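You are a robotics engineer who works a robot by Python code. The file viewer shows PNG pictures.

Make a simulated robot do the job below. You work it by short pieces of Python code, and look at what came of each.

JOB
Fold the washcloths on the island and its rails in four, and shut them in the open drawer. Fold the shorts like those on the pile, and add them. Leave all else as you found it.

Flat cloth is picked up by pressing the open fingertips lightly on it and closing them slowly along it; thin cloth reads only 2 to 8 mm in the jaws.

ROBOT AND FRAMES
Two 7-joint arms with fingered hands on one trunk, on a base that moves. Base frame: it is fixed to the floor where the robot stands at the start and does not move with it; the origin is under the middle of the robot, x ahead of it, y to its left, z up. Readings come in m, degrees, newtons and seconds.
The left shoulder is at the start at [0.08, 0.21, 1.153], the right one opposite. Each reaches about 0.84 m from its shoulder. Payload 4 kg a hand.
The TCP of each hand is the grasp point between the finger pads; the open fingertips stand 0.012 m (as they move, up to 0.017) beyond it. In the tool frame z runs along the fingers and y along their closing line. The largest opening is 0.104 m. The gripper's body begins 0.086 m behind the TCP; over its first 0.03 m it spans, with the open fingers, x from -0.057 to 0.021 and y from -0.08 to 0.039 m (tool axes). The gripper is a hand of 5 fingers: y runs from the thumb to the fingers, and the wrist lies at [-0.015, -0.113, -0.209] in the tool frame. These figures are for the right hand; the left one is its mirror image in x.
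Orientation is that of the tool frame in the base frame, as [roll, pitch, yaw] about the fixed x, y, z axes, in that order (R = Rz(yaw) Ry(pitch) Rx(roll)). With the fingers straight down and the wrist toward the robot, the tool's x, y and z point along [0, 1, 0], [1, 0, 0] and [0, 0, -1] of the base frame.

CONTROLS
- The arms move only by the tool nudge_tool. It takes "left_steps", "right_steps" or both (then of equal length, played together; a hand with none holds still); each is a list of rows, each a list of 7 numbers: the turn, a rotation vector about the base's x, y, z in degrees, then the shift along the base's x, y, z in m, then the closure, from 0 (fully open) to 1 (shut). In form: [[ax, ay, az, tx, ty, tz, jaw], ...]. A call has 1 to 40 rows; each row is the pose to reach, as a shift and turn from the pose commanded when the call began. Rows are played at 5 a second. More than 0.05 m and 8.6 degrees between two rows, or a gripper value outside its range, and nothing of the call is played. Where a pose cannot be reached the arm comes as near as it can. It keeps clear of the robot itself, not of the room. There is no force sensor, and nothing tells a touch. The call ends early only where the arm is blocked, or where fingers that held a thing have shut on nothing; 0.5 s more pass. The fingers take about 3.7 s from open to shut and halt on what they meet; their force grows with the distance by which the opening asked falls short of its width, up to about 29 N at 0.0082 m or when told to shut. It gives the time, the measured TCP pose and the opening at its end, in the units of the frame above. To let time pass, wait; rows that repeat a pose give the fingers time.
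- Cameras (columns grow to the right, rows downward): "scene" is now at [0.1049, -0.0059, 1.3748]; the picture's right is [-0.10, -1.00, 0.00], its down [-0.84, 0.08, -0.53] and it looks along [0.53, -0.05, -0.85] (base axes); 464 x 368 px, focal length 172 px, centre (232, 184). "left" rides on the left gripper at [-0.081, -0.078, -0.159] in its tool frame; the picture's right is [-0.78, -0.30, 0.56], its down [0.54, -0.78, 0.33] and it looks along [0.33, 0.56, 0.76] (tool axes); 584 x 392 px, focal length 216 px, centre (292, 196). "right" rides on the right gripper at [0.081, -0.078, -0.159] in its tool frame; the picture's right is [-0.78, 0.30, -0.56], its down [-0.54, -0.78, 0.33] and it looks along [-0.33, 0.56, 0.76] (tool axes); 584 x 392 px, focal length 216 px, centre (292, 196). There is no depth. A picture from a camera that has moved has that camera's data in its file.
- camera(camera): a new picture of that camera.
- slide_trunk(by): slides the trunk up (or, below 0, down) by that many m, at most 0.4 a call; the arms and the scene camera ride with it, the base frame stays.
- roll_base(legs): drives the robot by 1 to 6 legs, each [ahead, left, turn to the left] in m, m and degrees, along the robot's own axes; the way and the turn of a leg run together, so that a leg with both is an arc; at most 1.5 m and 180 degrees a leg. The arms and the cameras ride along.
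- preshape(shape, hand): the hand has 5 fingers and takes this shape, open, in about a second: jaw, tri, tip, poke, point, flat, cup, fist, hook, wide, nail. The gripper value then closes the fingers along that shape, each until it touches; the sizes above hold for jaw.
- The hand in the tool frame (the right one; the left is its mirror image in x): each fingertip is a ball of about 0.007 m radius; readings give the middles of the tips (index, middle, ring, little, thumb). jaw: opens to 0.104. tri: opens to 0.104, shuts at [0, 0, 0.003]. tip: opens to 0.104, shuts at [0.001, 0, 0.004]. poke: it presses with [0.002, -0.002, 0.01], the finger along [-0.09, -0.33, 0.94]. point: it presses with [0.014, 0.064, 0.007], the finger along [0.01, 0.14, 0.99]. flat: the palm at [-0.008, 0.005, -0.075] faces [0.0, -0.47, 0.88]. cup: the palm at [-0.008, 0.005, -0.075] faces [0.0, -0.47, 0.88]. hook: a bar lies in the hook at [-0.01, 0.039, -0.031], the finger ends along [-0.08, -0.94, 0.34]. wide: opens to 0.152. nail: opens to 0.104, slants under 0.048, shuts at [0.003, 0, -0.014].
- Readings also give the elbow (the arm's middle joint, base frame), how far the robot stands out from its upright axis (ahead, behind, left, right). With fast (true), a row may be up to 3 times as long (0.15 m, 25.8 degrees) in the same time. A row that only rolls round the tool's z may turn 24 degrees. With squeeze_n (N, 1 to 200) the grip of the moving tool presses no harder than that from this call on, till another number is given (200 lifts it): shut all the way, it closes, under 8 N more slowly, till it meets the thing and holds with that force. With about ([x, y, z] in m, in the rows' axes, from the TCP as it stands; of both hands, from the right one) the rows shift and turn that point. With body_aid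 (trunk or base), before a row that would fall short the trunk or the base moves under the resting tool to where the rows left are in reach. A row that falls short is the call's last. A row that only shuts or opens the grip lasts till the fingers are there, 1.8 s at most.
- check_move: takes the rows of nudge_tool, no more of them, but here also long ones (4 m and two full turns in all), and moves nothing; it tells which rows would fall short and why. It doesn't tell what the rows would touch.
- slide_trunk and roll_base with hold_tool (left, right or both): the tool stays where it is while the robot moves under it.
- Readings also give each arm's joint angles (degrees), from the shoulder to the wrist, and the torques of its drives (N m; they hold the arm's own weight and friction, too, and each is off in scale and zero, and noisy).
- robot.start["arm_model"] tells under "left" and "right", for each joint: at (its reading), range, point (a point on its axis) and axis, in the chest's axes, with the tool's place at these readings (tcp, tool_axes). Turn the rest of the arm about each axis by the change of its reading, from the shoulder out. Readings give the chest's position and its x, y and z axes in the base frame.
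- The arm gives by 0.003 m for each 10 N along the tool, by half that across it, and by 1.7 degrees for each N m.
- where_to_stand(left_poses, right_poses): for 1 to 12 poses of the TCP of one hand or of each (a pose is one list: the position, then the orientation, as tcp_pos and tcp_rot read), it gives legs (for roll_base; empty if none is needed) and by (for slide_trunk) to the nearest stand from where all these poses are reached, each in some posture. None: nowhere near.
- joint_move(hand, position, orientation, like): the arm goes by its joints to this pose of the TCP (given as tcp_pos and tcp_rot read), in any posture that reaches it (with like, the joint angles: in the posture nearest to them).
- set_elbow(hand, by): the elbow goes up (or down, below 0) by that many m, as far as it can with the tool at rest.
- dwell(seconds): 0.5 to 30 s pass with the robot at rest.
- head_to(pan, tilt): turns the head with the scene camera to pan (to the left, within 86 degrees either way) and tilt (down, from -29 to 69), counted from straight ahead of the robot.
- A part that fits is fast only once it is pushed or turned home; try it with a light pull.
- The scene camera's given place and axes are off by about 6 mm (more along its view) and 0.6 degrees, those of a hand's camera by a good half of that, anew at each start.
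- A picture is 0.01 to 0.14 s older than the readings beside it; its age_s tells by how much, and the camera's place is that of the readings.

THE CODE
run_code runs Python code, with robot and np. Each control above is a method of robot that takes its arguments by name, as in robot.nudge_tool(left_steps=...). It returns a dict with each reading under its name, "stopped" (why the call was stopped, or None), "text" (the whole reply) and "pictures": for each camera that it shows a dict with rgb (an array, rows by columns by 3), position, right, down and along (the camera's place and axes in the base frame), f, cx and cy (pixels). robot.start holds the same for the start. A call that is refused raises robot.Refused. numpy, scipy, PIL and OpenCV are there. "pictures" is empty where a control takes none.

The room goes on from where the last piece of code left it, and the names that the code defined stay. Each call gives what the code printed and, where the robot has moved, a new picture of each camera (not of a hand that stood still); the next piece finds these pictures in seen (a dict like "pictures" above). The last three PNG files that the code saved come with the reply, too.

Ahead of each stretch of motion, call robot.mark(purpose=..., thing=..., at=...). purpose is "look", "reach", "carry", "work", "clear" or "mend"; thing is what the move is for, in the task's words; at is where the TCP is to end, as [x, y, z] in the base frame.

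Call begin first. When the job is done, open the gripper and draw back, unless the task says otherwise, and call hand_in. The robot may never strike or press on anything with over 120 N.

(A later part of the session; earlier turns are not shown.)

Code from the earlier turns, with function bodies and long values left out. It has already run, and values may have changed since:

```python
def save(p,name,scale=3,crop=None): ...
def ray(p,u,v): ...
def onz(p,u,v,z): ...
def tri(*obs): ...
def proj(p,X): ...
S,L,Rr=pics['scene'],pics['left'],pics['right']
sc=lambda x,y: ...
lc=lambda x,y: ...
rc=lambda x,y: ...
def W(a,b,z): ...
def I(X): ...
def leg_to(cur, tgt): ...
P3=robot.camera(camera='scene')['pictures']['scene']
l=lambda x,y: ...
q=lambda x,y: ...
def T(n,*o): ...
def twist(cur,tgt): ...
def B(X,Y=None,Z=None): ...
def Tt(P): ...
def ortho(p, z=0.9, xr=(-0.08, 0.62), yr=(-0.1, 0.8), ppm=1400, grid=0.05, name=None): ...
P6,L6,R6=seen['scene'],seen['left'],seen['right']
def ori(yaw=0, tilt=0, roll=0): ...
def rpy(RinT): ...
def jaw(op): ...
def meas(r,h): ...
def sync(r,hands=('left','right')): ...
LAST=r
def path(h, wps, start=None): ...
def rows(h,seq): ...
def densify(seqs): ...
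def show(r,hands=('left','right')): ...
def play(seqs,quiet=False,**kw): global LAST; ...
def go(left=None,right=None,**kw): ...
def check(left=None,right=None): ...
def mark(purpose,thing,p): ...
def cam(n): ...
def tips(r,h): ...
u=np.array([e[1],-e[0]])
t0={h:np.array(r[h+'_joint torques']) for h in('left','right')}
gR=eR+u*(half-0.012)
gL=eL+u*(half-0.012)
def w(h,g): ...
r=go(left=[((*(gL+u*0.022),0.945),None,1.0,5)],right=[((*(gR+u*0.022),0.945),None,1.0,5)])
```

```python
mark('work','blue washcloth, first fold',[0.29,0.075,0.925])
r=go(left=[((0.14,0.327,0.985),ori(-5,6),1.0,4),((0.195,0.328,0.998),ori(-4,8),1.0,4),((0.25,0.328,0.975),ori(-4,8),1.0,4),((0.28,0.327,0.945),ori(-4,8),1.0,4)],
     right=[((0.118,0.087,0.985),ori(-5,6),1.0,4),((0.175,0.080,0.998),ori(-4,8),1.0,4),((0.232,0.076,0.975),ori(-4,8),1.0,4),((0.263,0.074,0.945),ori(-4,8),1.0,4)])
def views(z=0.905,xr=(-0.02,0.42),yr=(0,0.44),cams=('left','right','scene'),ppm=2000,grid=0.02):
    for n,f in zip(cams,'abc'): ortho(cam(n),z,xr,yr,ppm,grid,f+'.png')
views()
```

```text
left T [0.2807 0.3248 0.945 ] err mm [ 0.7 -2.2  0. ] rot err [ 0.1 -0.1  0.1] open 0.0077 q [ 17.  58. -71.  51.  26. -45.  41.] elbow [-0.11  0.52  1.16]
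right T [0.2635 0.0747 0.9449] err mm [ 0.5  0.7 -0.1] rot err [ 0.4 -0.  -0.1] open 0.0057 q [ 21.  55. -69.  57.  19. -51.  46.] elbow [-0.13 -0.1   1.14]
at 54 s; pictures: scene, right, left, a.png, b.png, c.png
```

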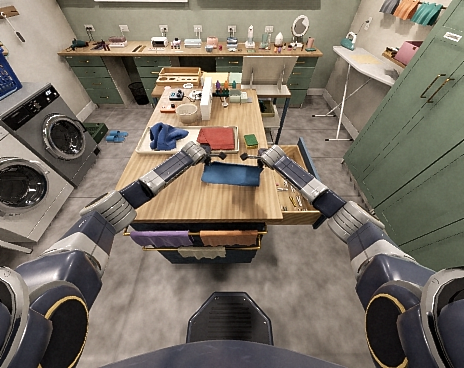

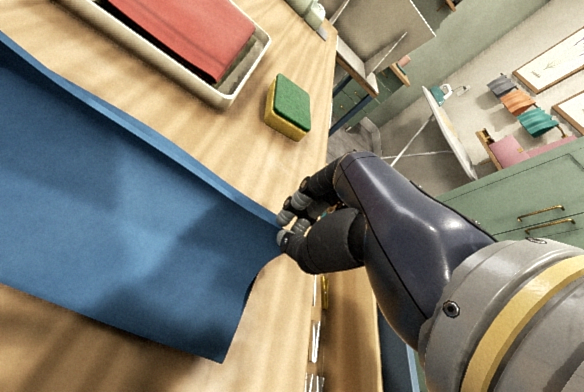

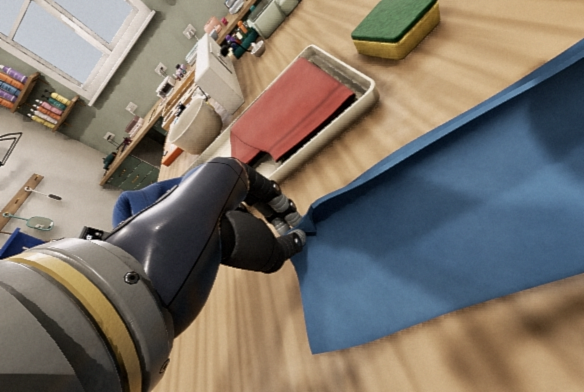

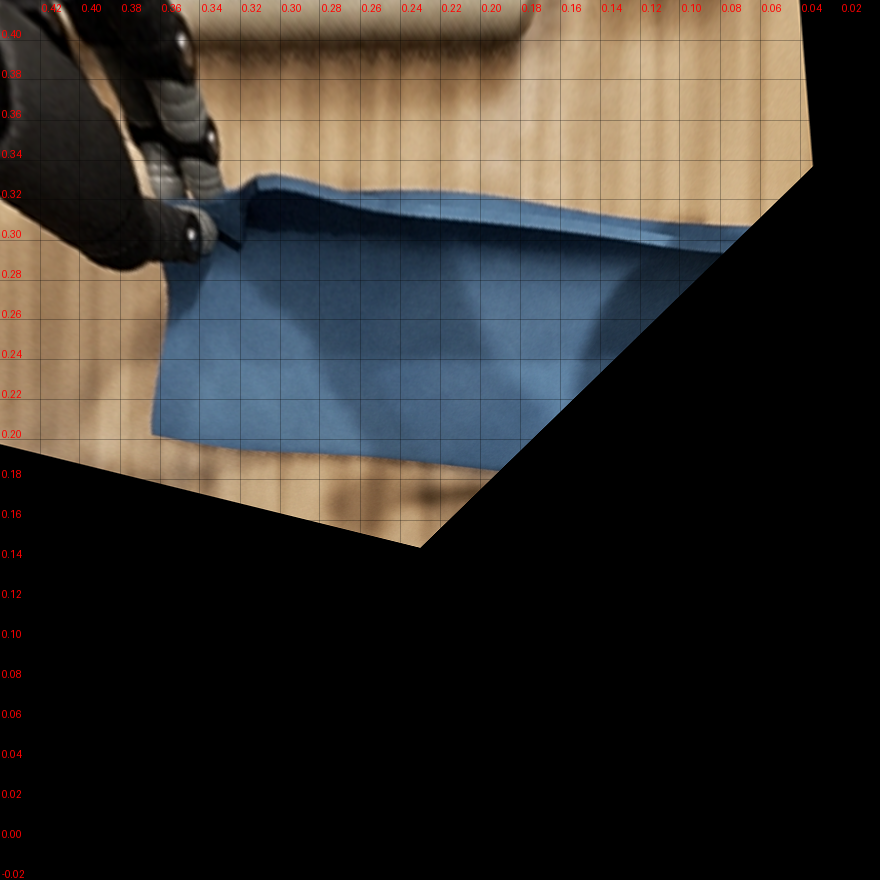

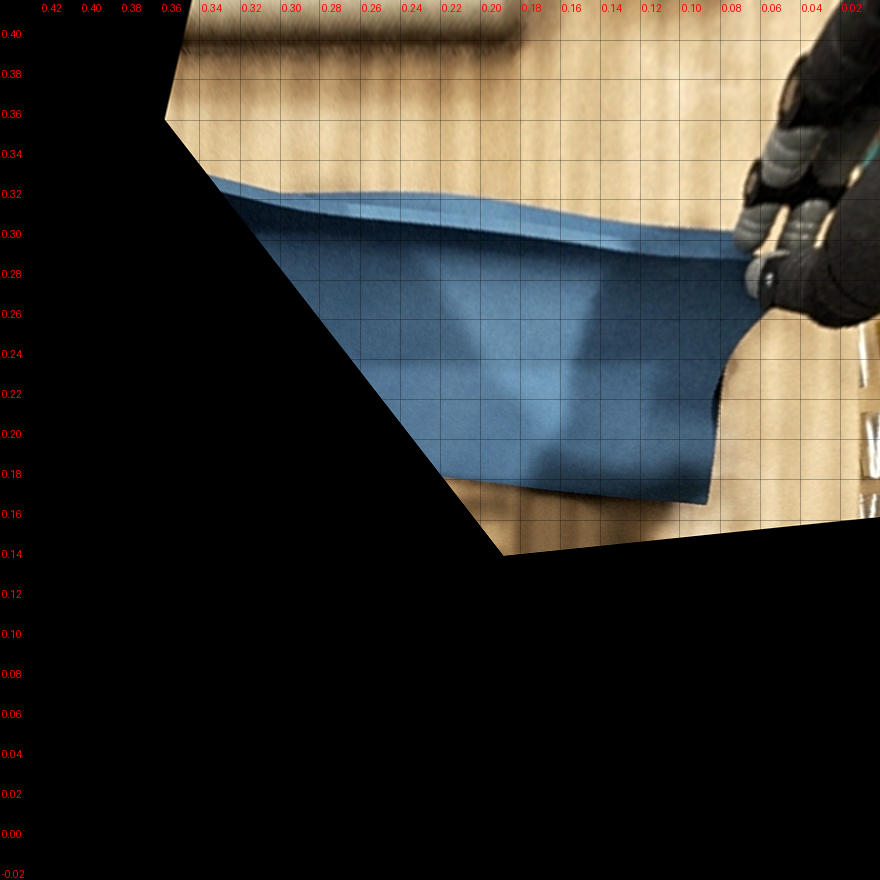

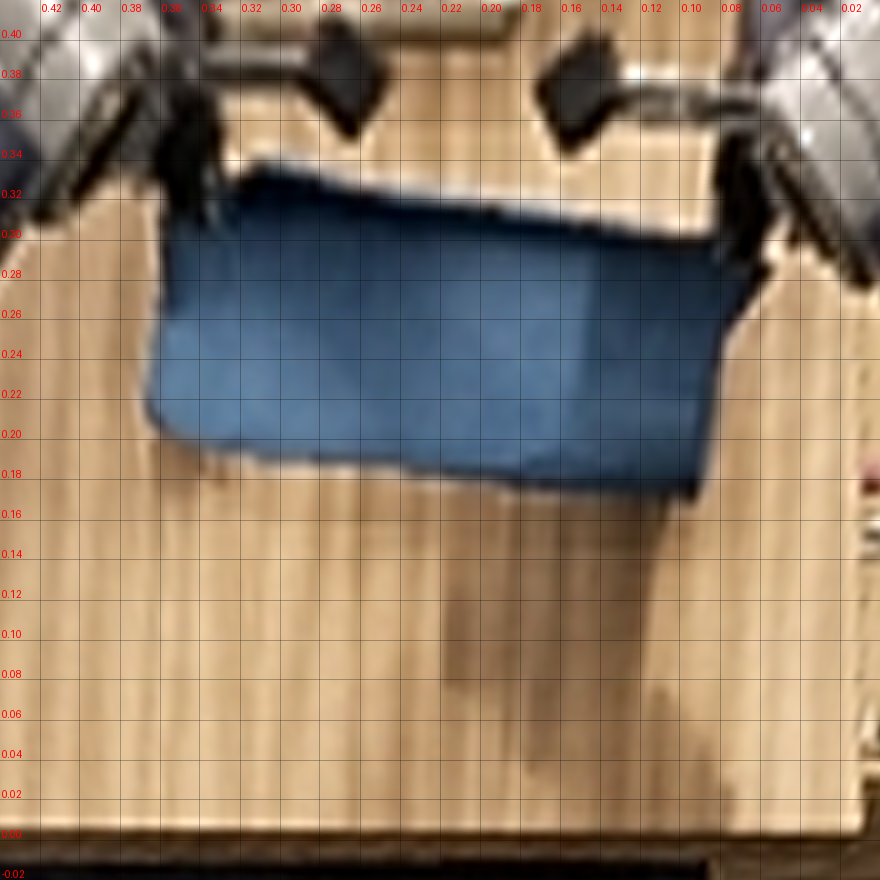

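```python
r=go(left=[((0.291,0.326,0.925),ori(-4,8),1.0,4),((0.303,0.325,0.926),None,jaw(0.04),7),((0.312,0.325,0.945),None,jaw(0.05),3)],
     right=[((0.277,0.072,0.925),ori(-4,8),1.0,4),((0.289,0.071,0.926),None,jaw(0.04),7),((0.298,0.071,0.945),None,jaw(0.05),3)])
views(0.908)
```

```text
left T [0.3129 0.3246 0.9438] err mm [ 0.9 -0.4 -1.2] rot err [ 0.1 -0.   0.1] open 0.0488 q [ 10.  62. -70.  38.  33. -40.  36.] elbow [-0.09  0.49  1.18]
right T [0.2982 0.071  0.9438] err mm [ 0.2  0.  -1.2] rot err [ 0.2  0.1 -0.2] open 0.05 q [ 15.  59. -66.  45.  24. -45.  42.] elbow [-0.11 -0.07  1.16]
at 57 s; pictures: scene, right, left, a.png, b.png, c.png
```

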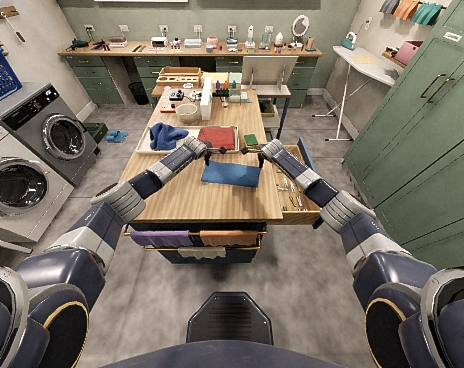

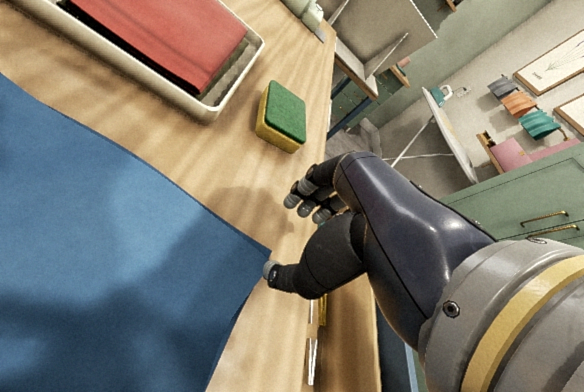

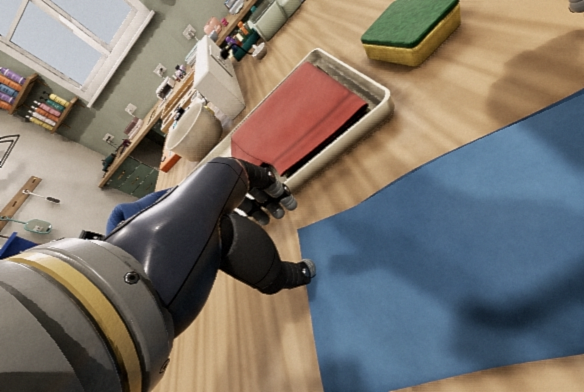

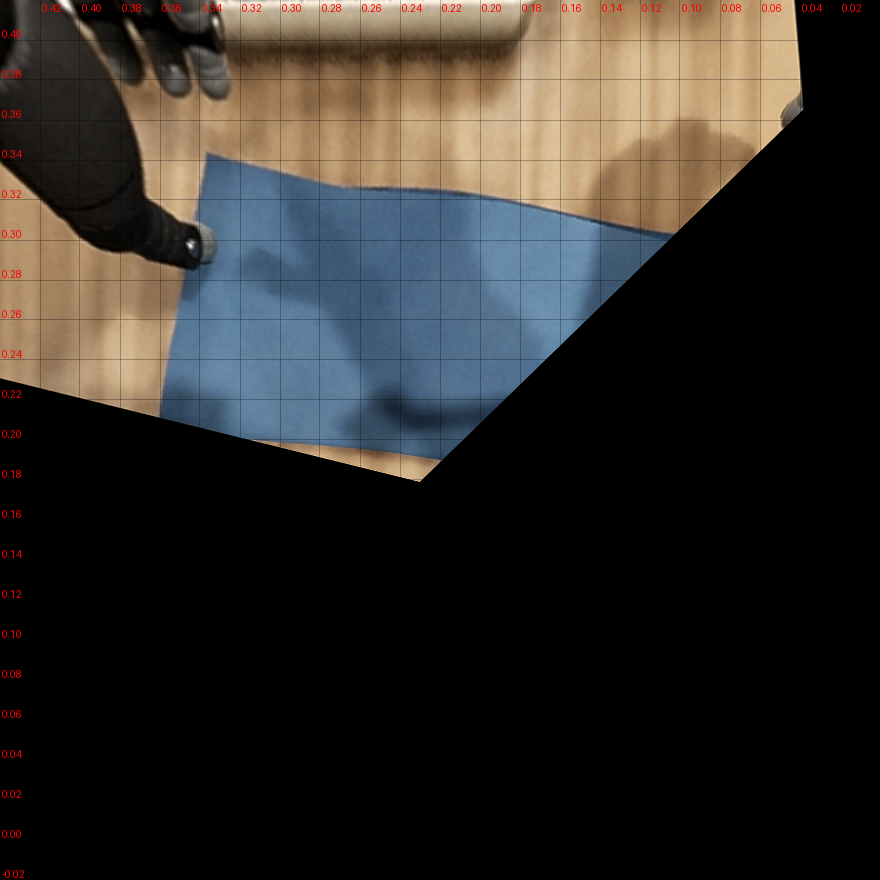

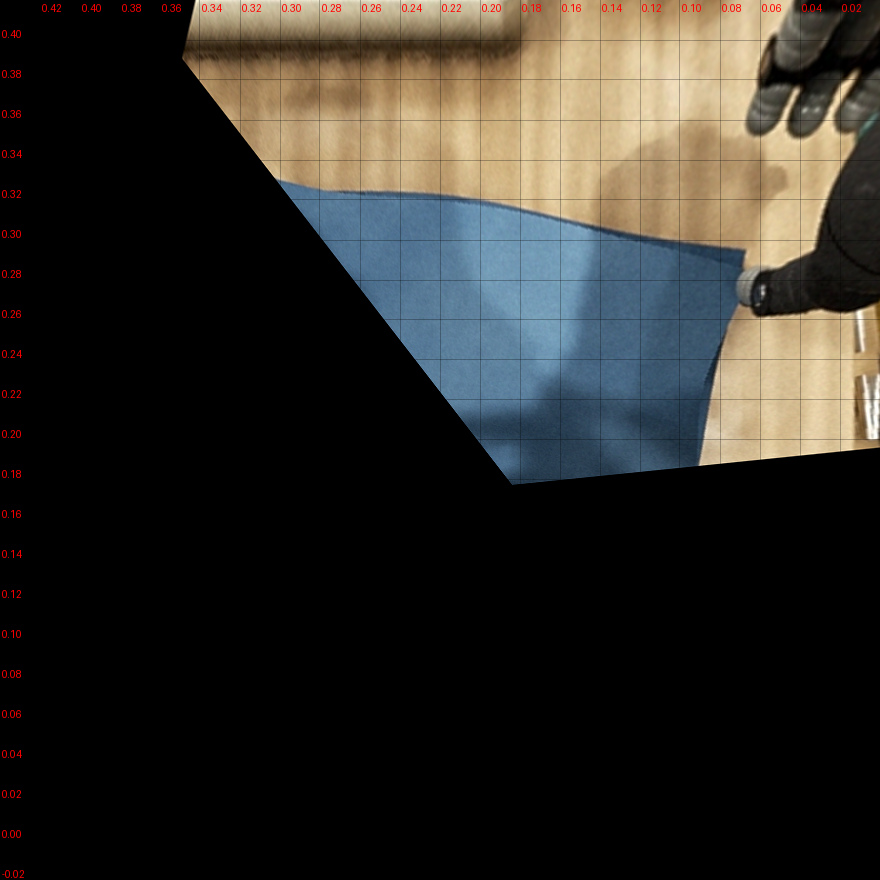

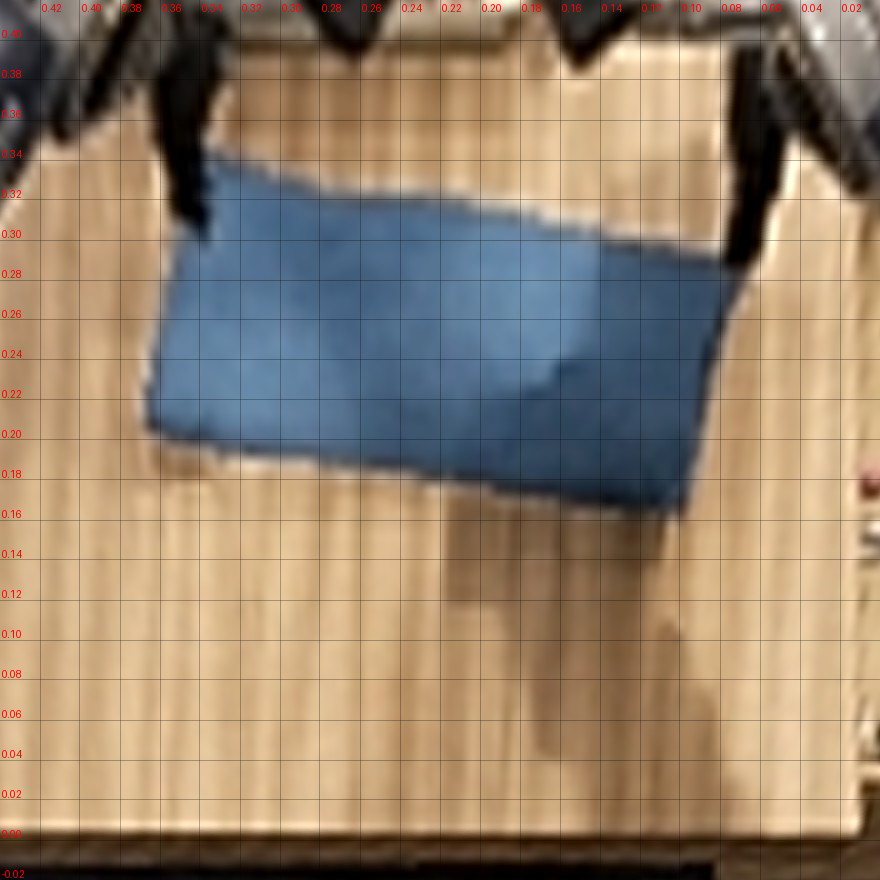

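```python
def triT(*o):
    x,e=tri(*o); return Tt(x).round(3),e
for n,pt in dict(frontTL=[0.4653,0.2333,0.8739],frontBL=[0.455,0.2341,0.6779],hL=[0.4745,0.0278,0.7953],hR=[0.5028,-0.0866,0.791],floorBR=[0.8681,-0.1762,0.6947],topBR=[0.8424,-0.1784,0.8339]).items(): print(n,Tt(pt).round(3))
ortho(R6,0.695,(-0.02,0.6),(-0.4,0.1),1600,0.05,'a.png'); ortho(P3,0.695,(-0.02,0.6),(-0.4,0.1),1600,0.05,'b.png'); ortho(L,0.695,(-0.02,0.6),(-0.4,0.1),1600,0.05,'c.png')
check(right=[((0.23,0.11,0.96),ori(80,7)),((0.23,0.11,0.915),None),((0.245,0.21,0.99),None),((0.26,0.31,0.93),None)])
```

```text
frontTL [ 0.066 -0.242  0.874]
frontBL [ 0.063 -0.252  0.678]
hL [ 0.268 -0.281  0.795]
hR [ 0.386 -0.28   0.791]
floorBR [0.558 0.054 0.695]
topBR [0.554 0.029 0.834]
right hand would fall short: row 2, 3, 4 (row 2: joint 4 at its end (1 is at the shoulder); short by 0.033 m and 0.0 degrees; no clear posture reaches the last pose from here; it does with the base 0.071 m ahead and 0.071 to the left and the trunk moved by -0.15; with body_aid the robot looks for a place from which the rows are in reach)
right fingertips at the last pose, as now bent (base frame): [[1.079, 0.181, 0.929], [1.08, 0.164, 0.929], [1.081, 0.147, 0.933], [1.083, 0.132, 0.945], [1.014, 0.171, 0.922]]
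at 57 s; pictures: scene, a.png, b.png, c.png
```

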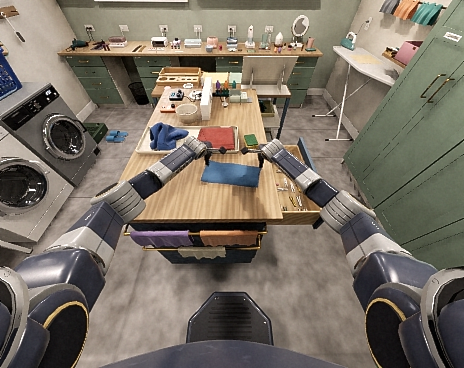

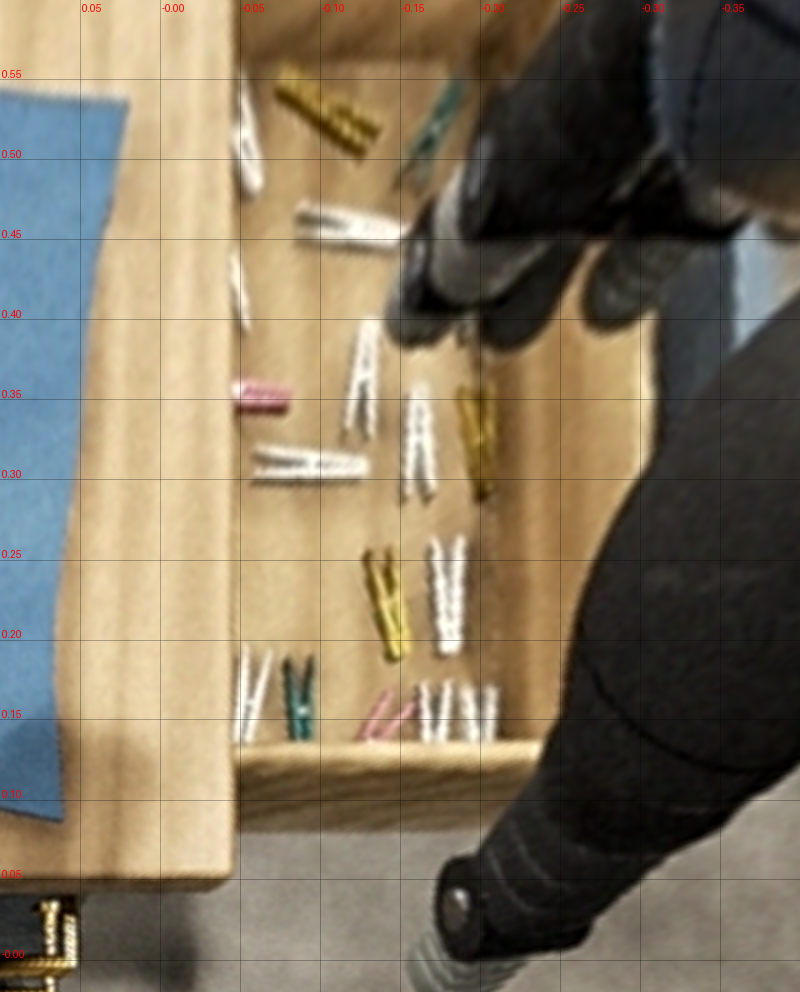

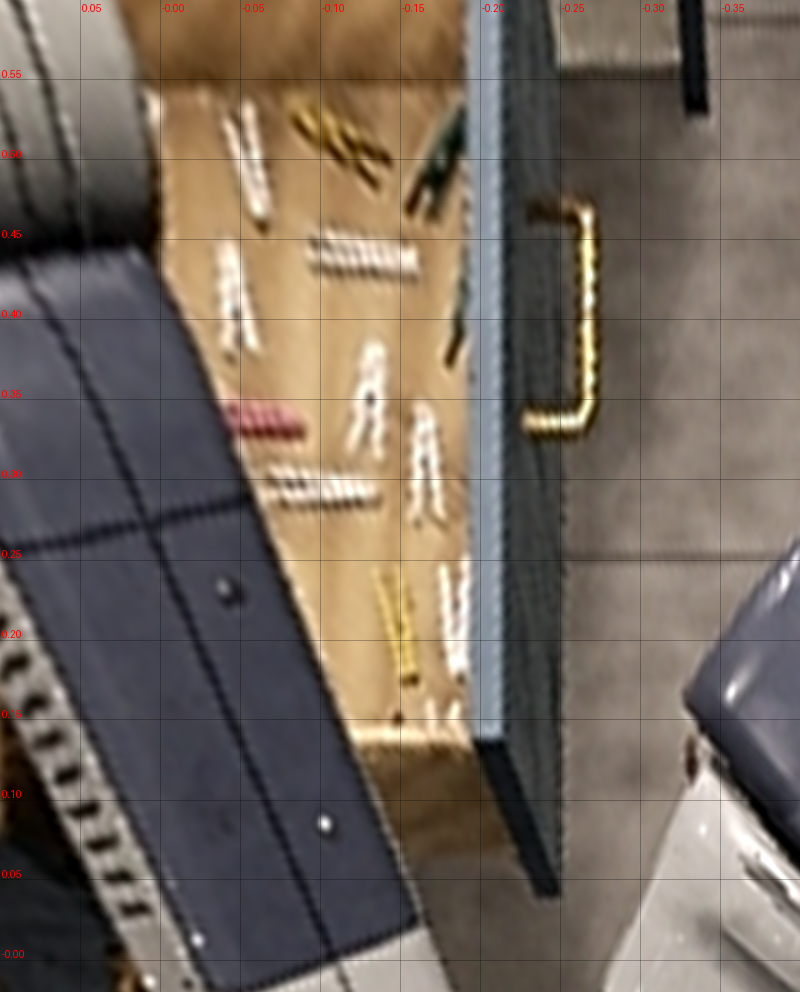

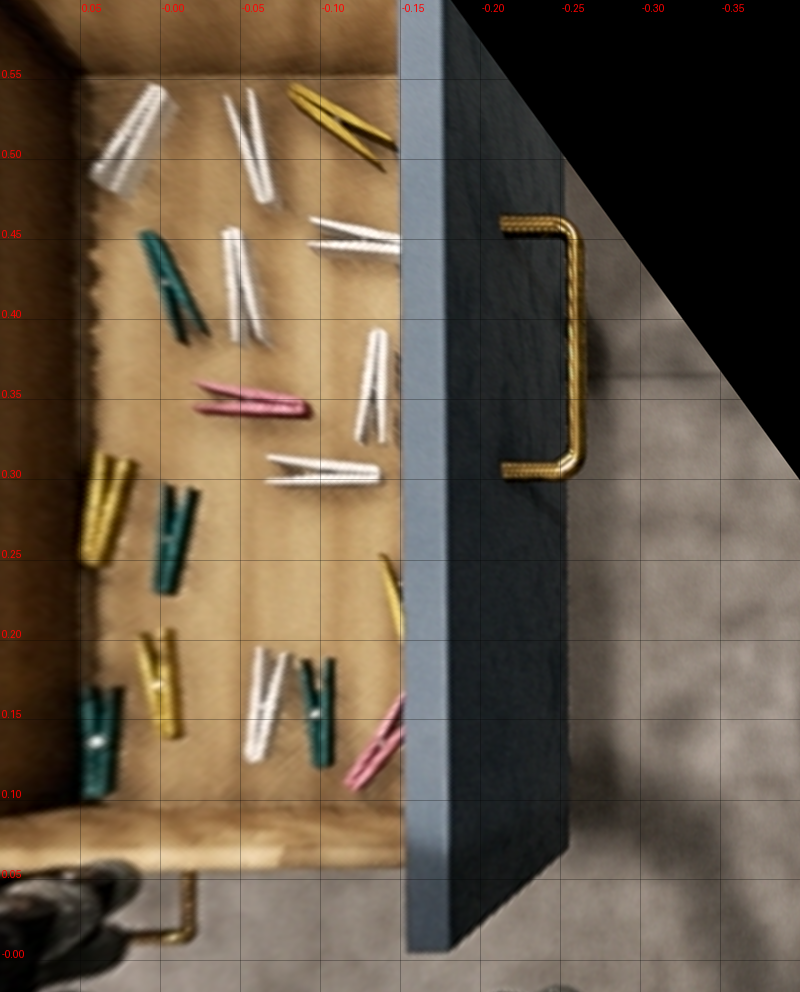

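```python
def base_pose(r): 
    b=r['robot x, y, heading']; return np.r_[Tt([b[0],b[1],0])[:2],b[2]+76.5]
def drive(X,Y,hd=0,**kw):
    global LAST
    cur=LAST['robot x, y, heading']; lg=twist(cur,list(B(X,Y,0)[:2])+[hd-76.5])
    r=robot.roll_base(legs=[lg],**kw); LAST=r; sync(r); print('base',base_pose(r).round(3),r['stopped']); return r
def trunk(by,**kw):
    global LAST
    r=robot.slide_trunk(by=by,**kw); LAST=r; sync(r); print('chest z',r['chest position'][2],r['stopped']); return r
eM=np.array([0.226,0.083]); u2=np.array([np.cos(np.radians(80)),np.sin(np.radians(80))])
OP=0.054; half=OP/2+0.007
g=eM+u2*(half-0.013)
mark('reach','blue washcloth, right end',[*g,0.915])
r=go(left=[((0.25,0.36,1.03),None,None,5),((0.0,0.50,1.17),ori(0,5),None,9)],right=[((0.27,0.075,1.0),ori(10,8),None,4),((g[0]-0.07,g[1],1.07),ori(80,7.3),jaw(OP),10)])
r=drive(-0.362,0.22); r=trunk(-0.10); show(r)
views(0.908)
```

```text
left T [0.     0.4996 1.1695] err mm [ 0.  -0.4 -0.5] rot err [-0.2 -0.3  0.1] open 0.0488 q [ 75.  64. -61. 127.  56. -94.  33.] elbow [-0.29  0.69  1.18]
right T [0.1597 0.1037 1.0693] err mm [ 0.1 -0.  -0.7] rot err [ 0.4  0.1 -0.1] open 0.053 q [ 30.  67. -60.  58.  94. -79. -62.] elbow [-0.13 -0.14  1.2 ]
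base [-0.355  0.223  0.1  ] None
chest z 1.2219 None
left T [0.0666 0.5058 1.0697] err mm [0. 0. 0.] rot err [0. 0. 0.] open 0.0488 q [ 74.  64. -60. 127.  56. -94.  33.] elbow [-0.23  0.69  1.08]
right T [0.2308 0.1127 0.9704] err mm [0. 0. 0.] rot err [0. 0. 0.] open 0.053 q [ 31.  68. -62.  58.  95. -78. -62.] elbow [-0.05 -0.14  1.1 ]
at 64 s; pictures: scene, right, left, a.png, b.png, c.png
```

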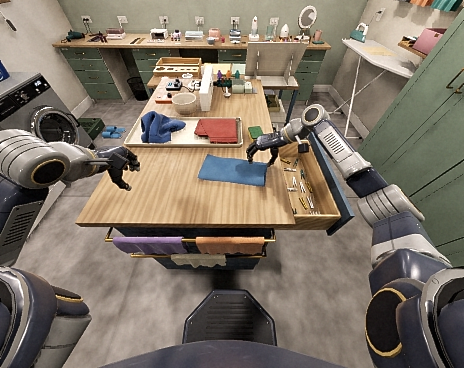

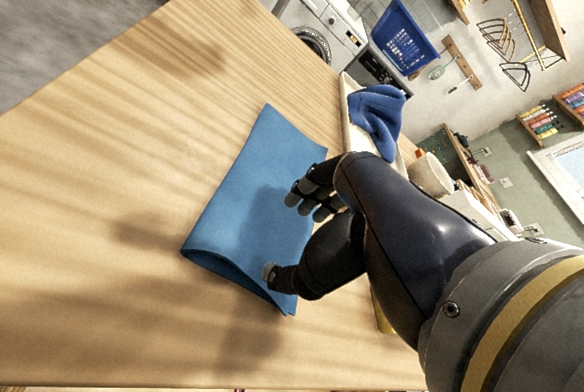

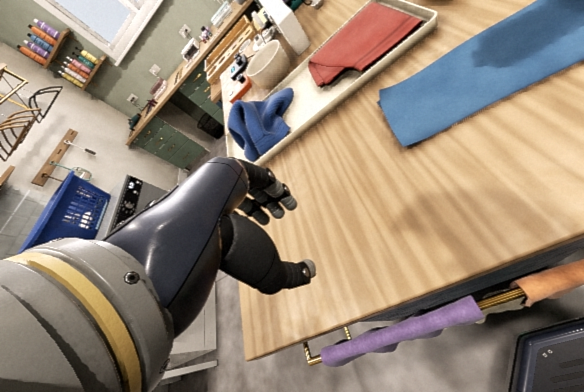

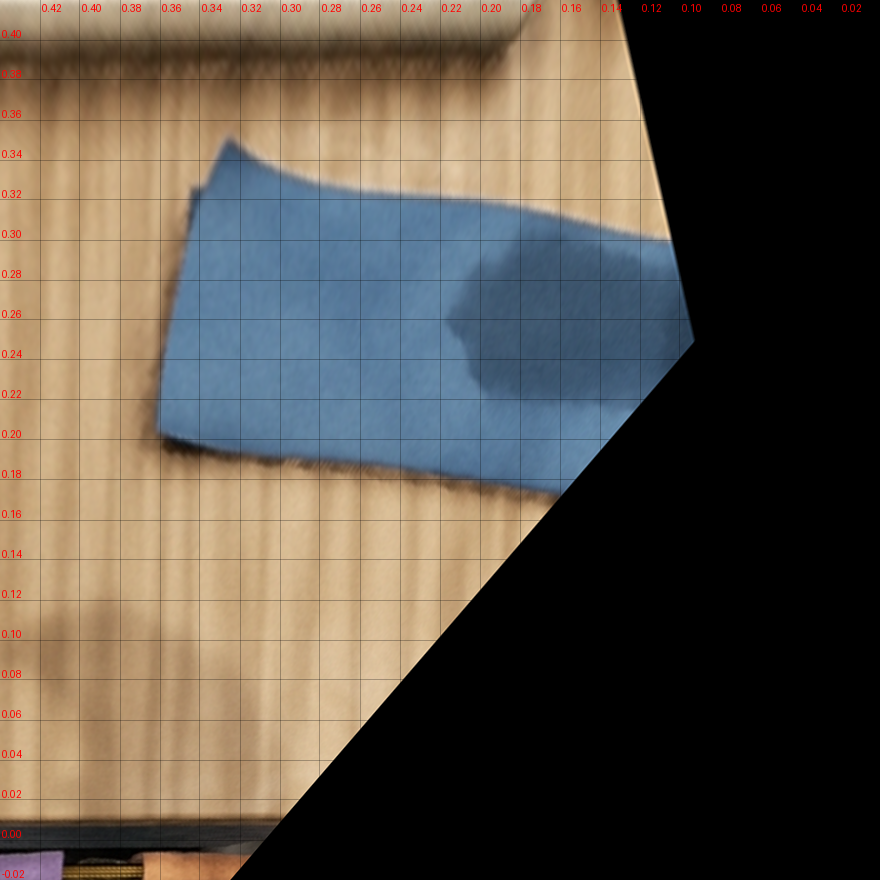

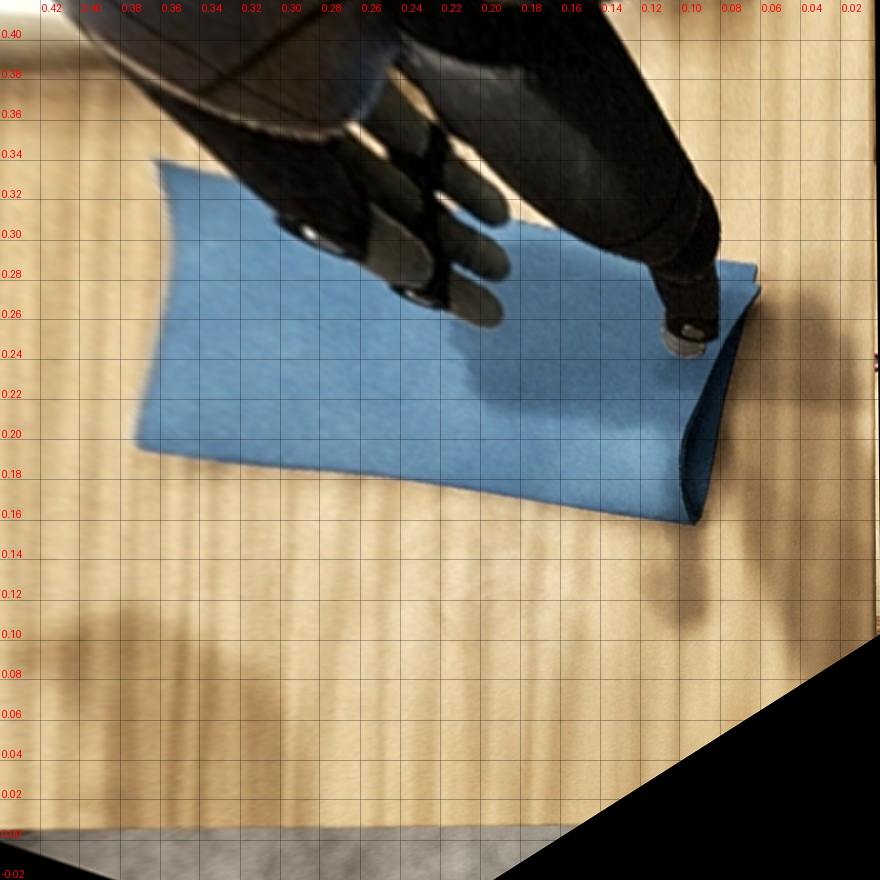

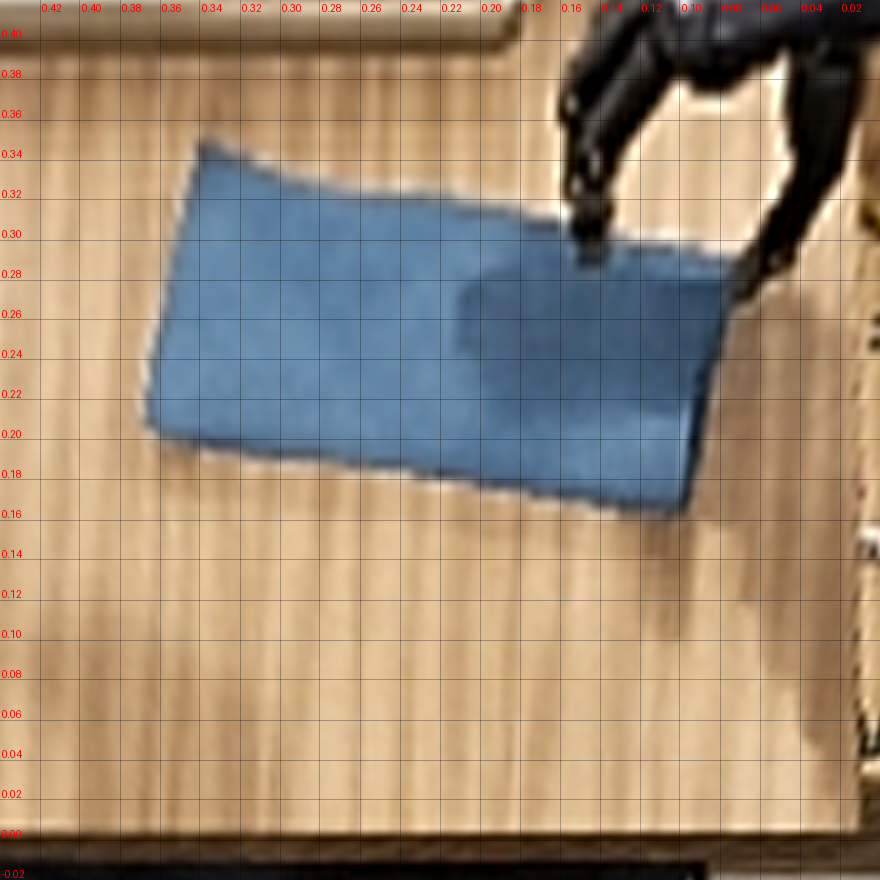

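```python
g=np.array([0.233,0.076])+u2*(half-0.013)
r=go(right=[((*g,0.935),ori(80,5.7),None,4),((*g,0.9125),None,None,4)])
print(tips(r,'right'))
mark('work','blue washcloth, pinch the right end',[*(g+u2*0.016),0.914])
r=go(right=[((*(g+u2*0.016),0.9128),ori(80,8),jaw(0.02),9)])
print(tips(r,'right'))
def zoomh(h,name,s=6): save(cam(h),name,s,(200,150,400,310) if h=='left' else (184,150,384,310))
save(cam('right'),'a.png',5,(150,120,400,340)); save(cam('scene'),'b.png',10,(190,120,300,200))
```

```text
right T [0.2371 0.0967 0.916 ] err mm [0.5 0.  3.5] rot err [ 0.3 -0.2  0. ] open 0.0537 q [ 30.  64. -63.  53.  93. -76. -69.] elbow [-0.06 -0.13  1.08]
[[0.2366 0.1313 0.9152]
 [0.2534 0.1288 0.9165]
 [0.2698 0.1245 0.92  ]
 [0.2855 0.1243 0.932 ]
 [0.2317 0.0629 0.9095]]
right T [0.2402 0.1129 0.9157] err mm [0.8 0.5 2.9] rot err [ 0.2 -0.  -0. ] open 0.0187 q [ 28.  63. -61.  52.  93. -74. -69.] elbow [-0.06 -0.13  1.08]
[[0.2363 0.1253 0.9137]
 [0.2544 0.128  0.9156]
 [0.2686 0.1221 0.9172]
 [0.285  0.1199 0.9302]
 [0.2375 0.1068 0.9146]]
at 69 s; pictures: scene, right, a.png, b.png
```

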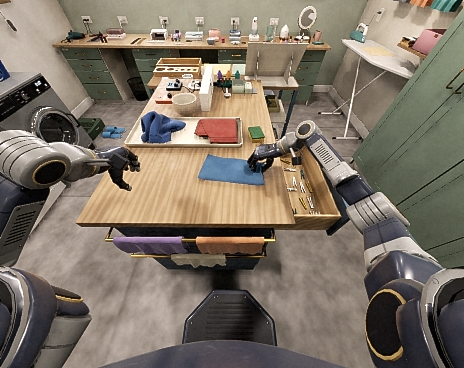

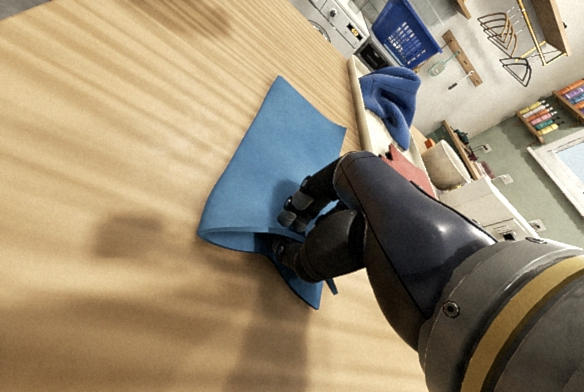

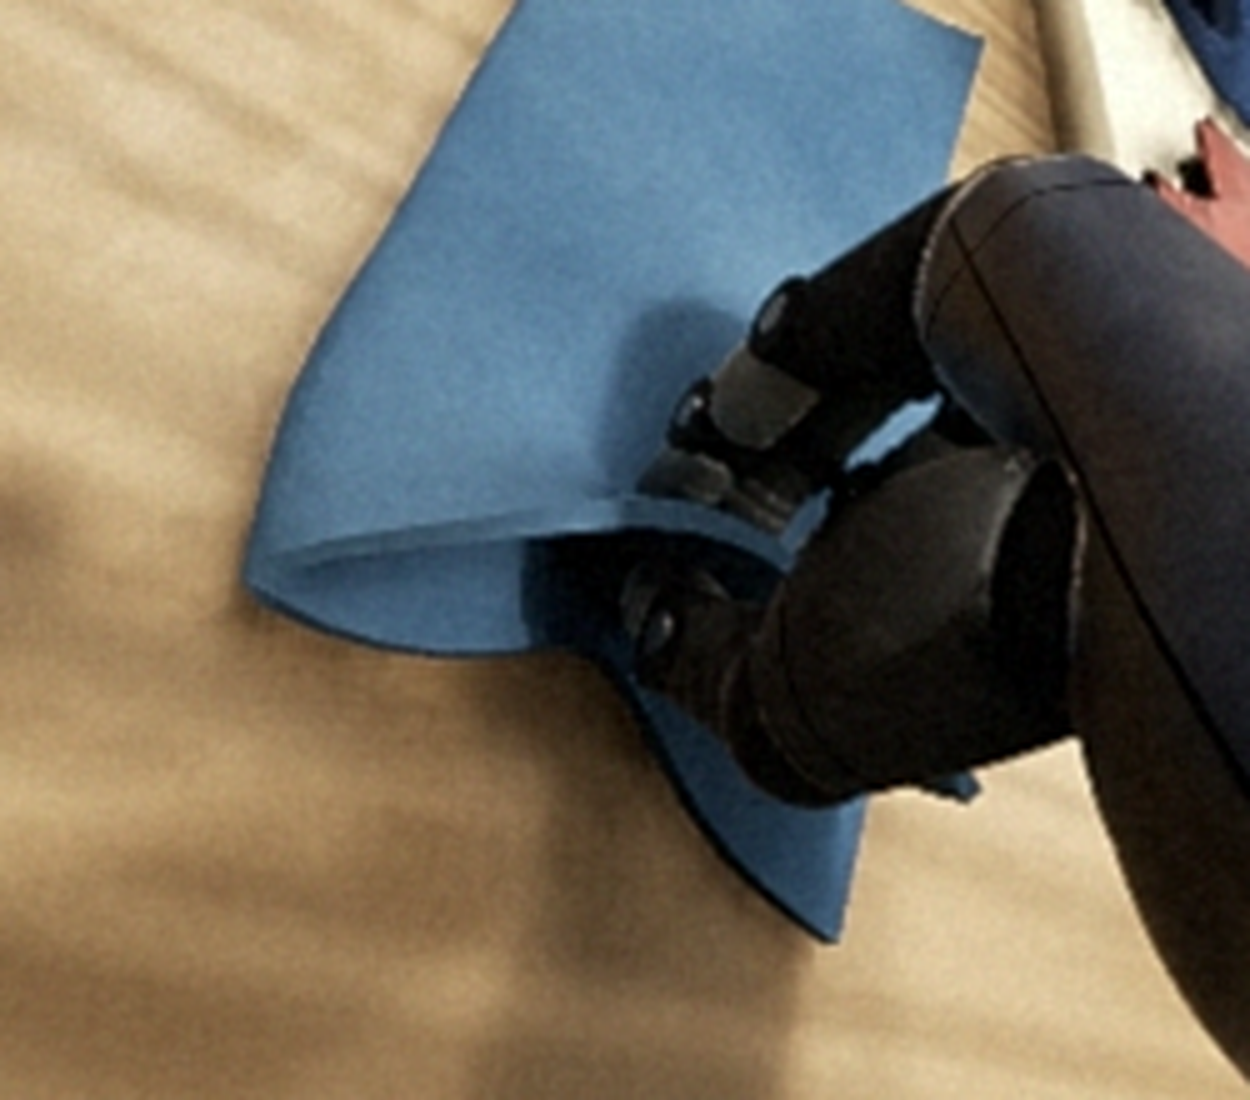

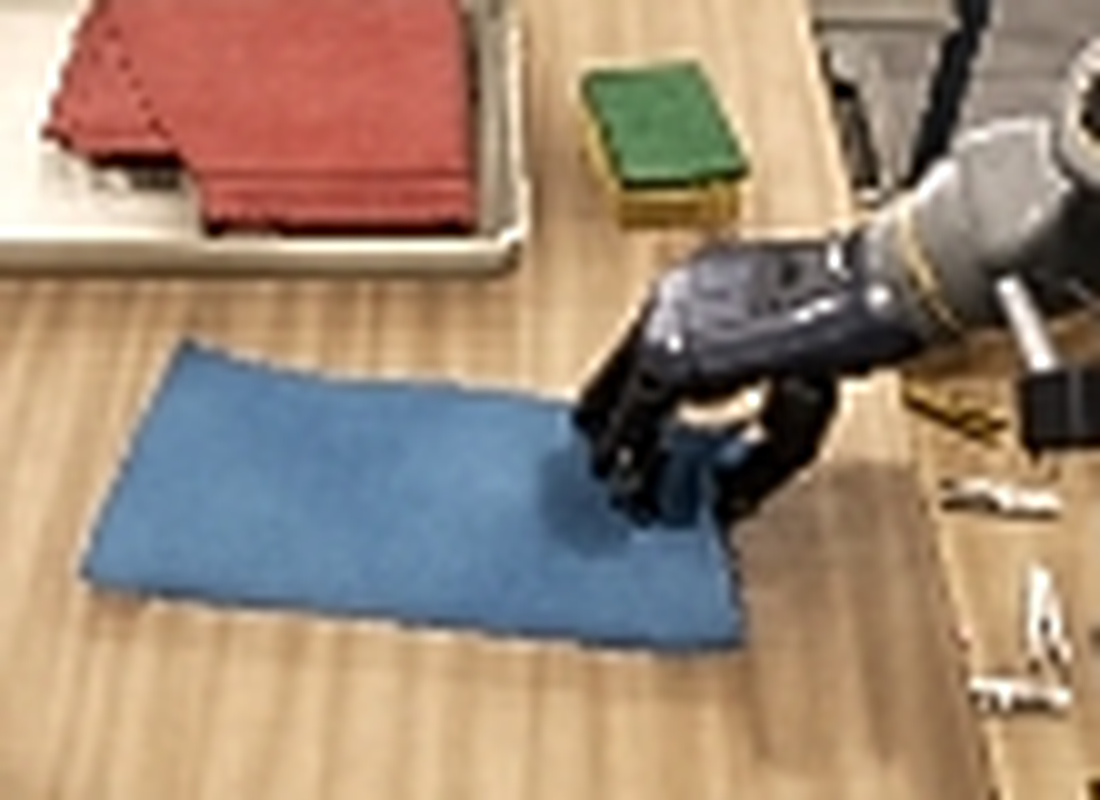

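```python
def tcpF(F,R,op): return np.array(F,float)-R.apply([0,op/2+0.007,0.004])
def wF(F,R,op,n): return (tcpF(F,R,op),R,jaw(op),n)
mark('mend','blue washcloth, slide its end over the edge',[0.215,-0.02,0.9])
r=go(right=[wF((0.228,0.035,0.912),ori(81,8),0.022,10),wF((0.225,0.014,0.912),ori(83,10),0.05,6),wF((0.225,0.014,0.9125),ori(83,14),0.07,4)])
print(tips(r,'right'))
save(cam('right'),'a.png',5,(150,120,400,340)); save(cam('scene'),'b.png',10,(200,120,330,220))
```

```text
right T [ 0.2206 -0.0275  0.9074] err mm [ 0.7 -0.   1.2] rot err [ 0.4 -0.2 -0.2] open 0.0722 q [ 40.  64. -58.  40. 100. -89. -92.] elbow [-0.09 -0.17  1.08]
[[ 0.22    0.018   0.9152]
 [ 0.2374  0.0166  0.9152]
 [ 0.2529  0.0093  0.9182]
 [ 0.2672  0.0046  0.9295]
 [ 0.2148 -0.0672  0.8939]]
at 75 s; pictures: scene, right, a.png, b.png
```

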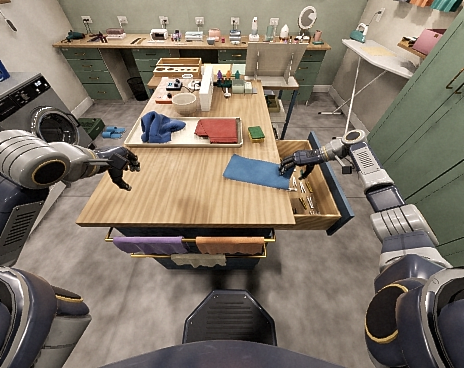

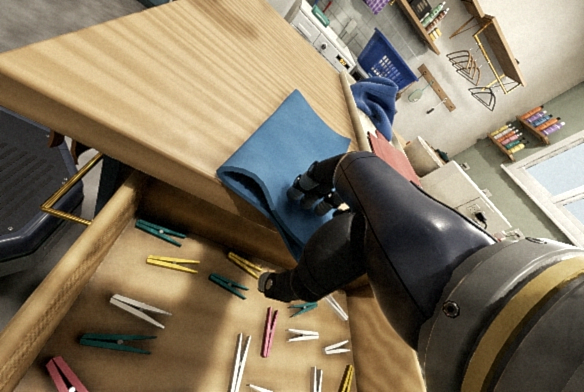

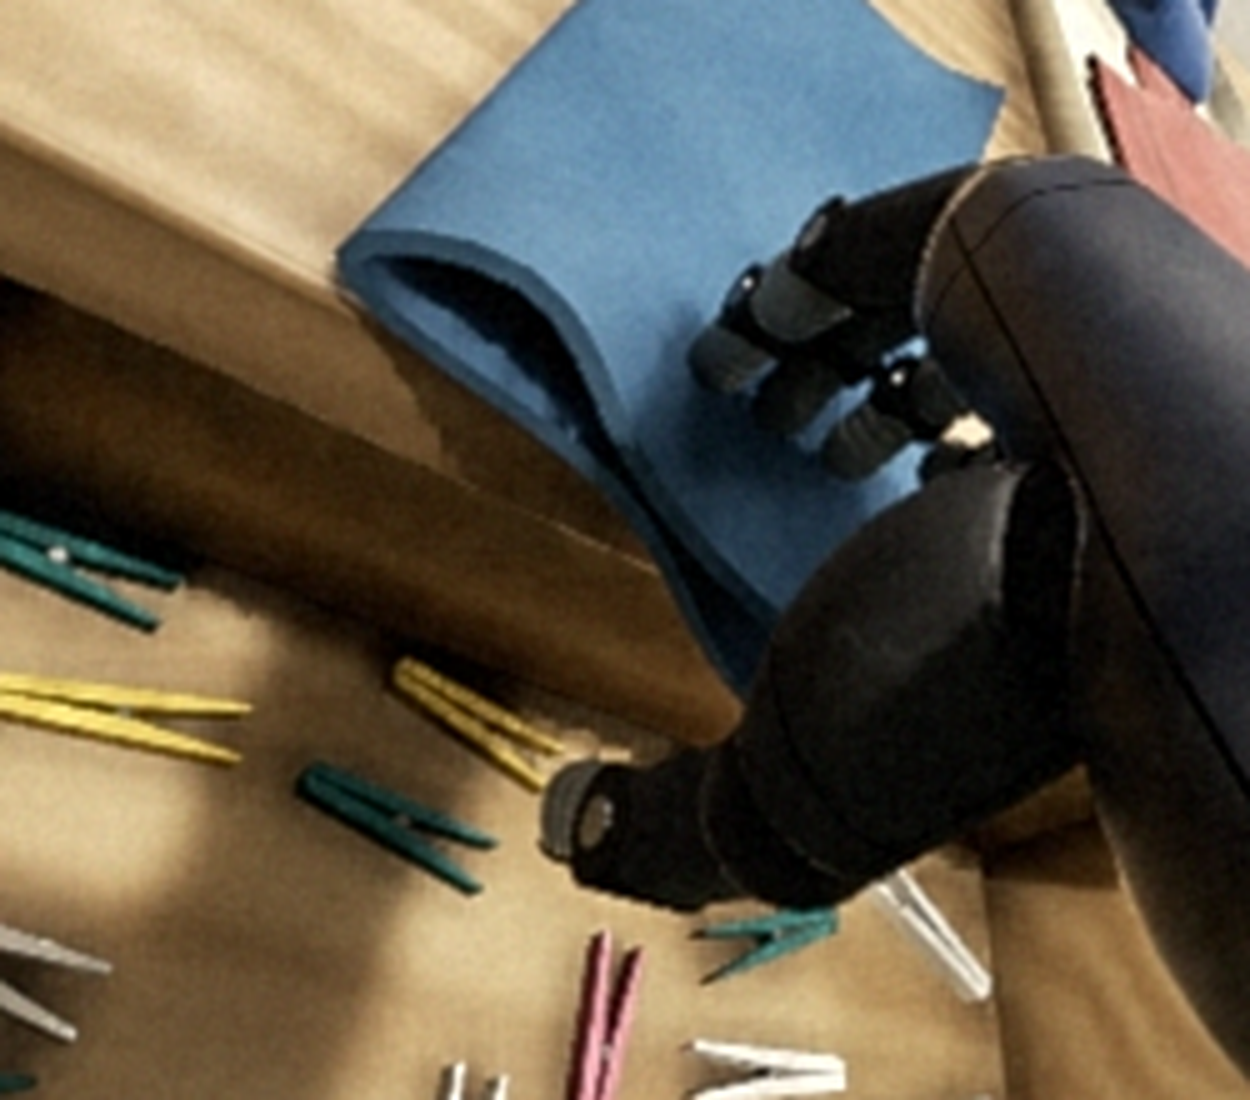

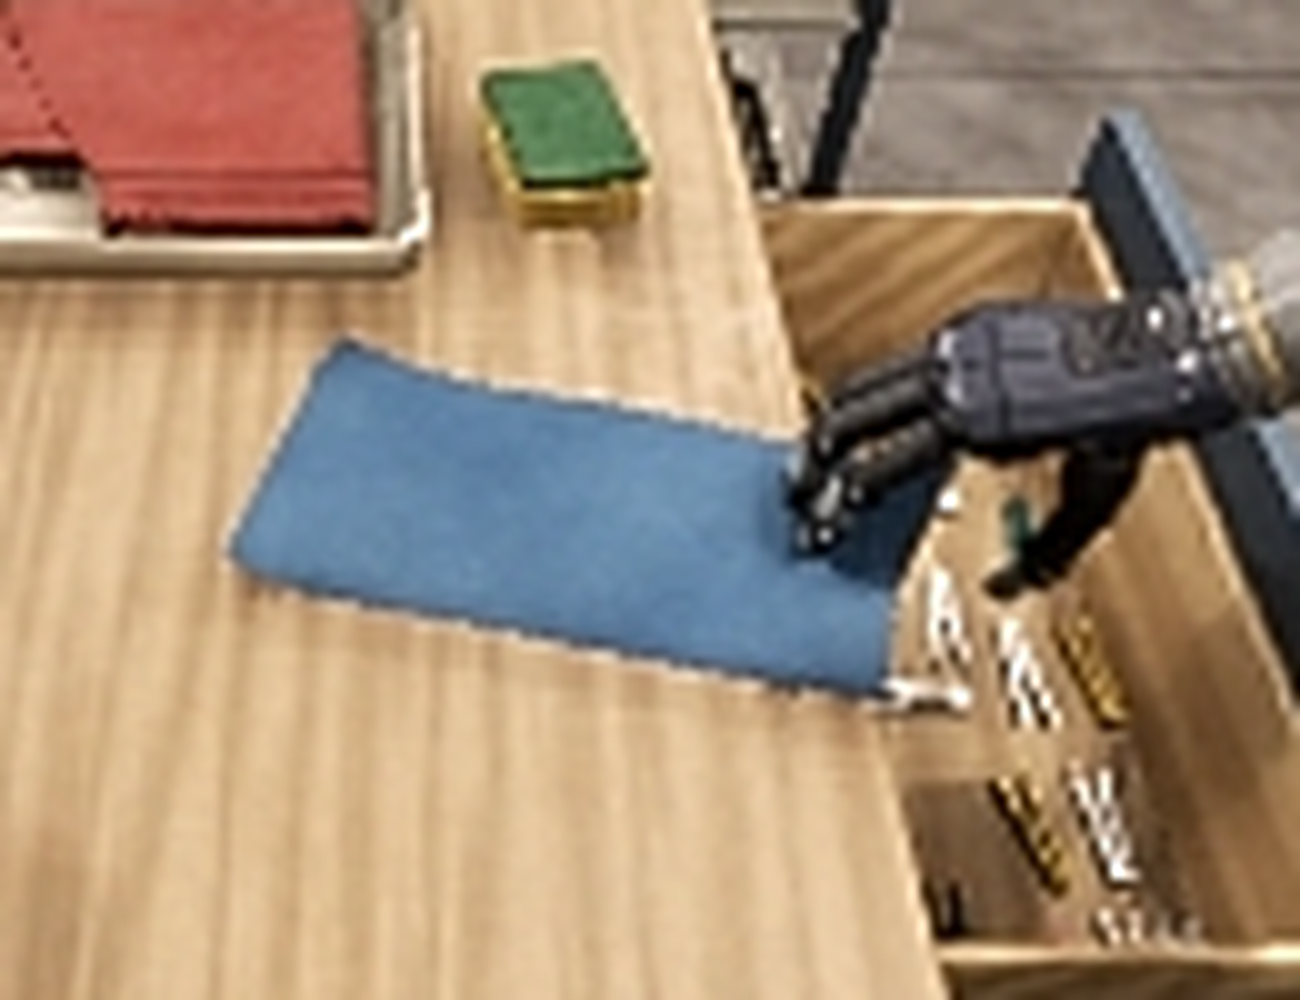

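```python
views(0.906,(-0.02,0.42),(-0.1,0.34),cams=('right','scene'))
check(right=[wF((0.224,0.008,0.9125),ori(83,34),0.07,5),wF((0.224,0.008,0.9135),ori(83,34),0.0,12)])
```

```text
every row is in reach
right fingertips at the last pose, as now bent (base frame): [[0.773, 0.147, 0.932], [0.775, 0.13, 0.933], [0.774, 0.113, 0.936], [0.768, 0.098, 0.945], [0.703, 0.133, 0.886]]
at 75 s; pictures: scene, a.png, b.png
```

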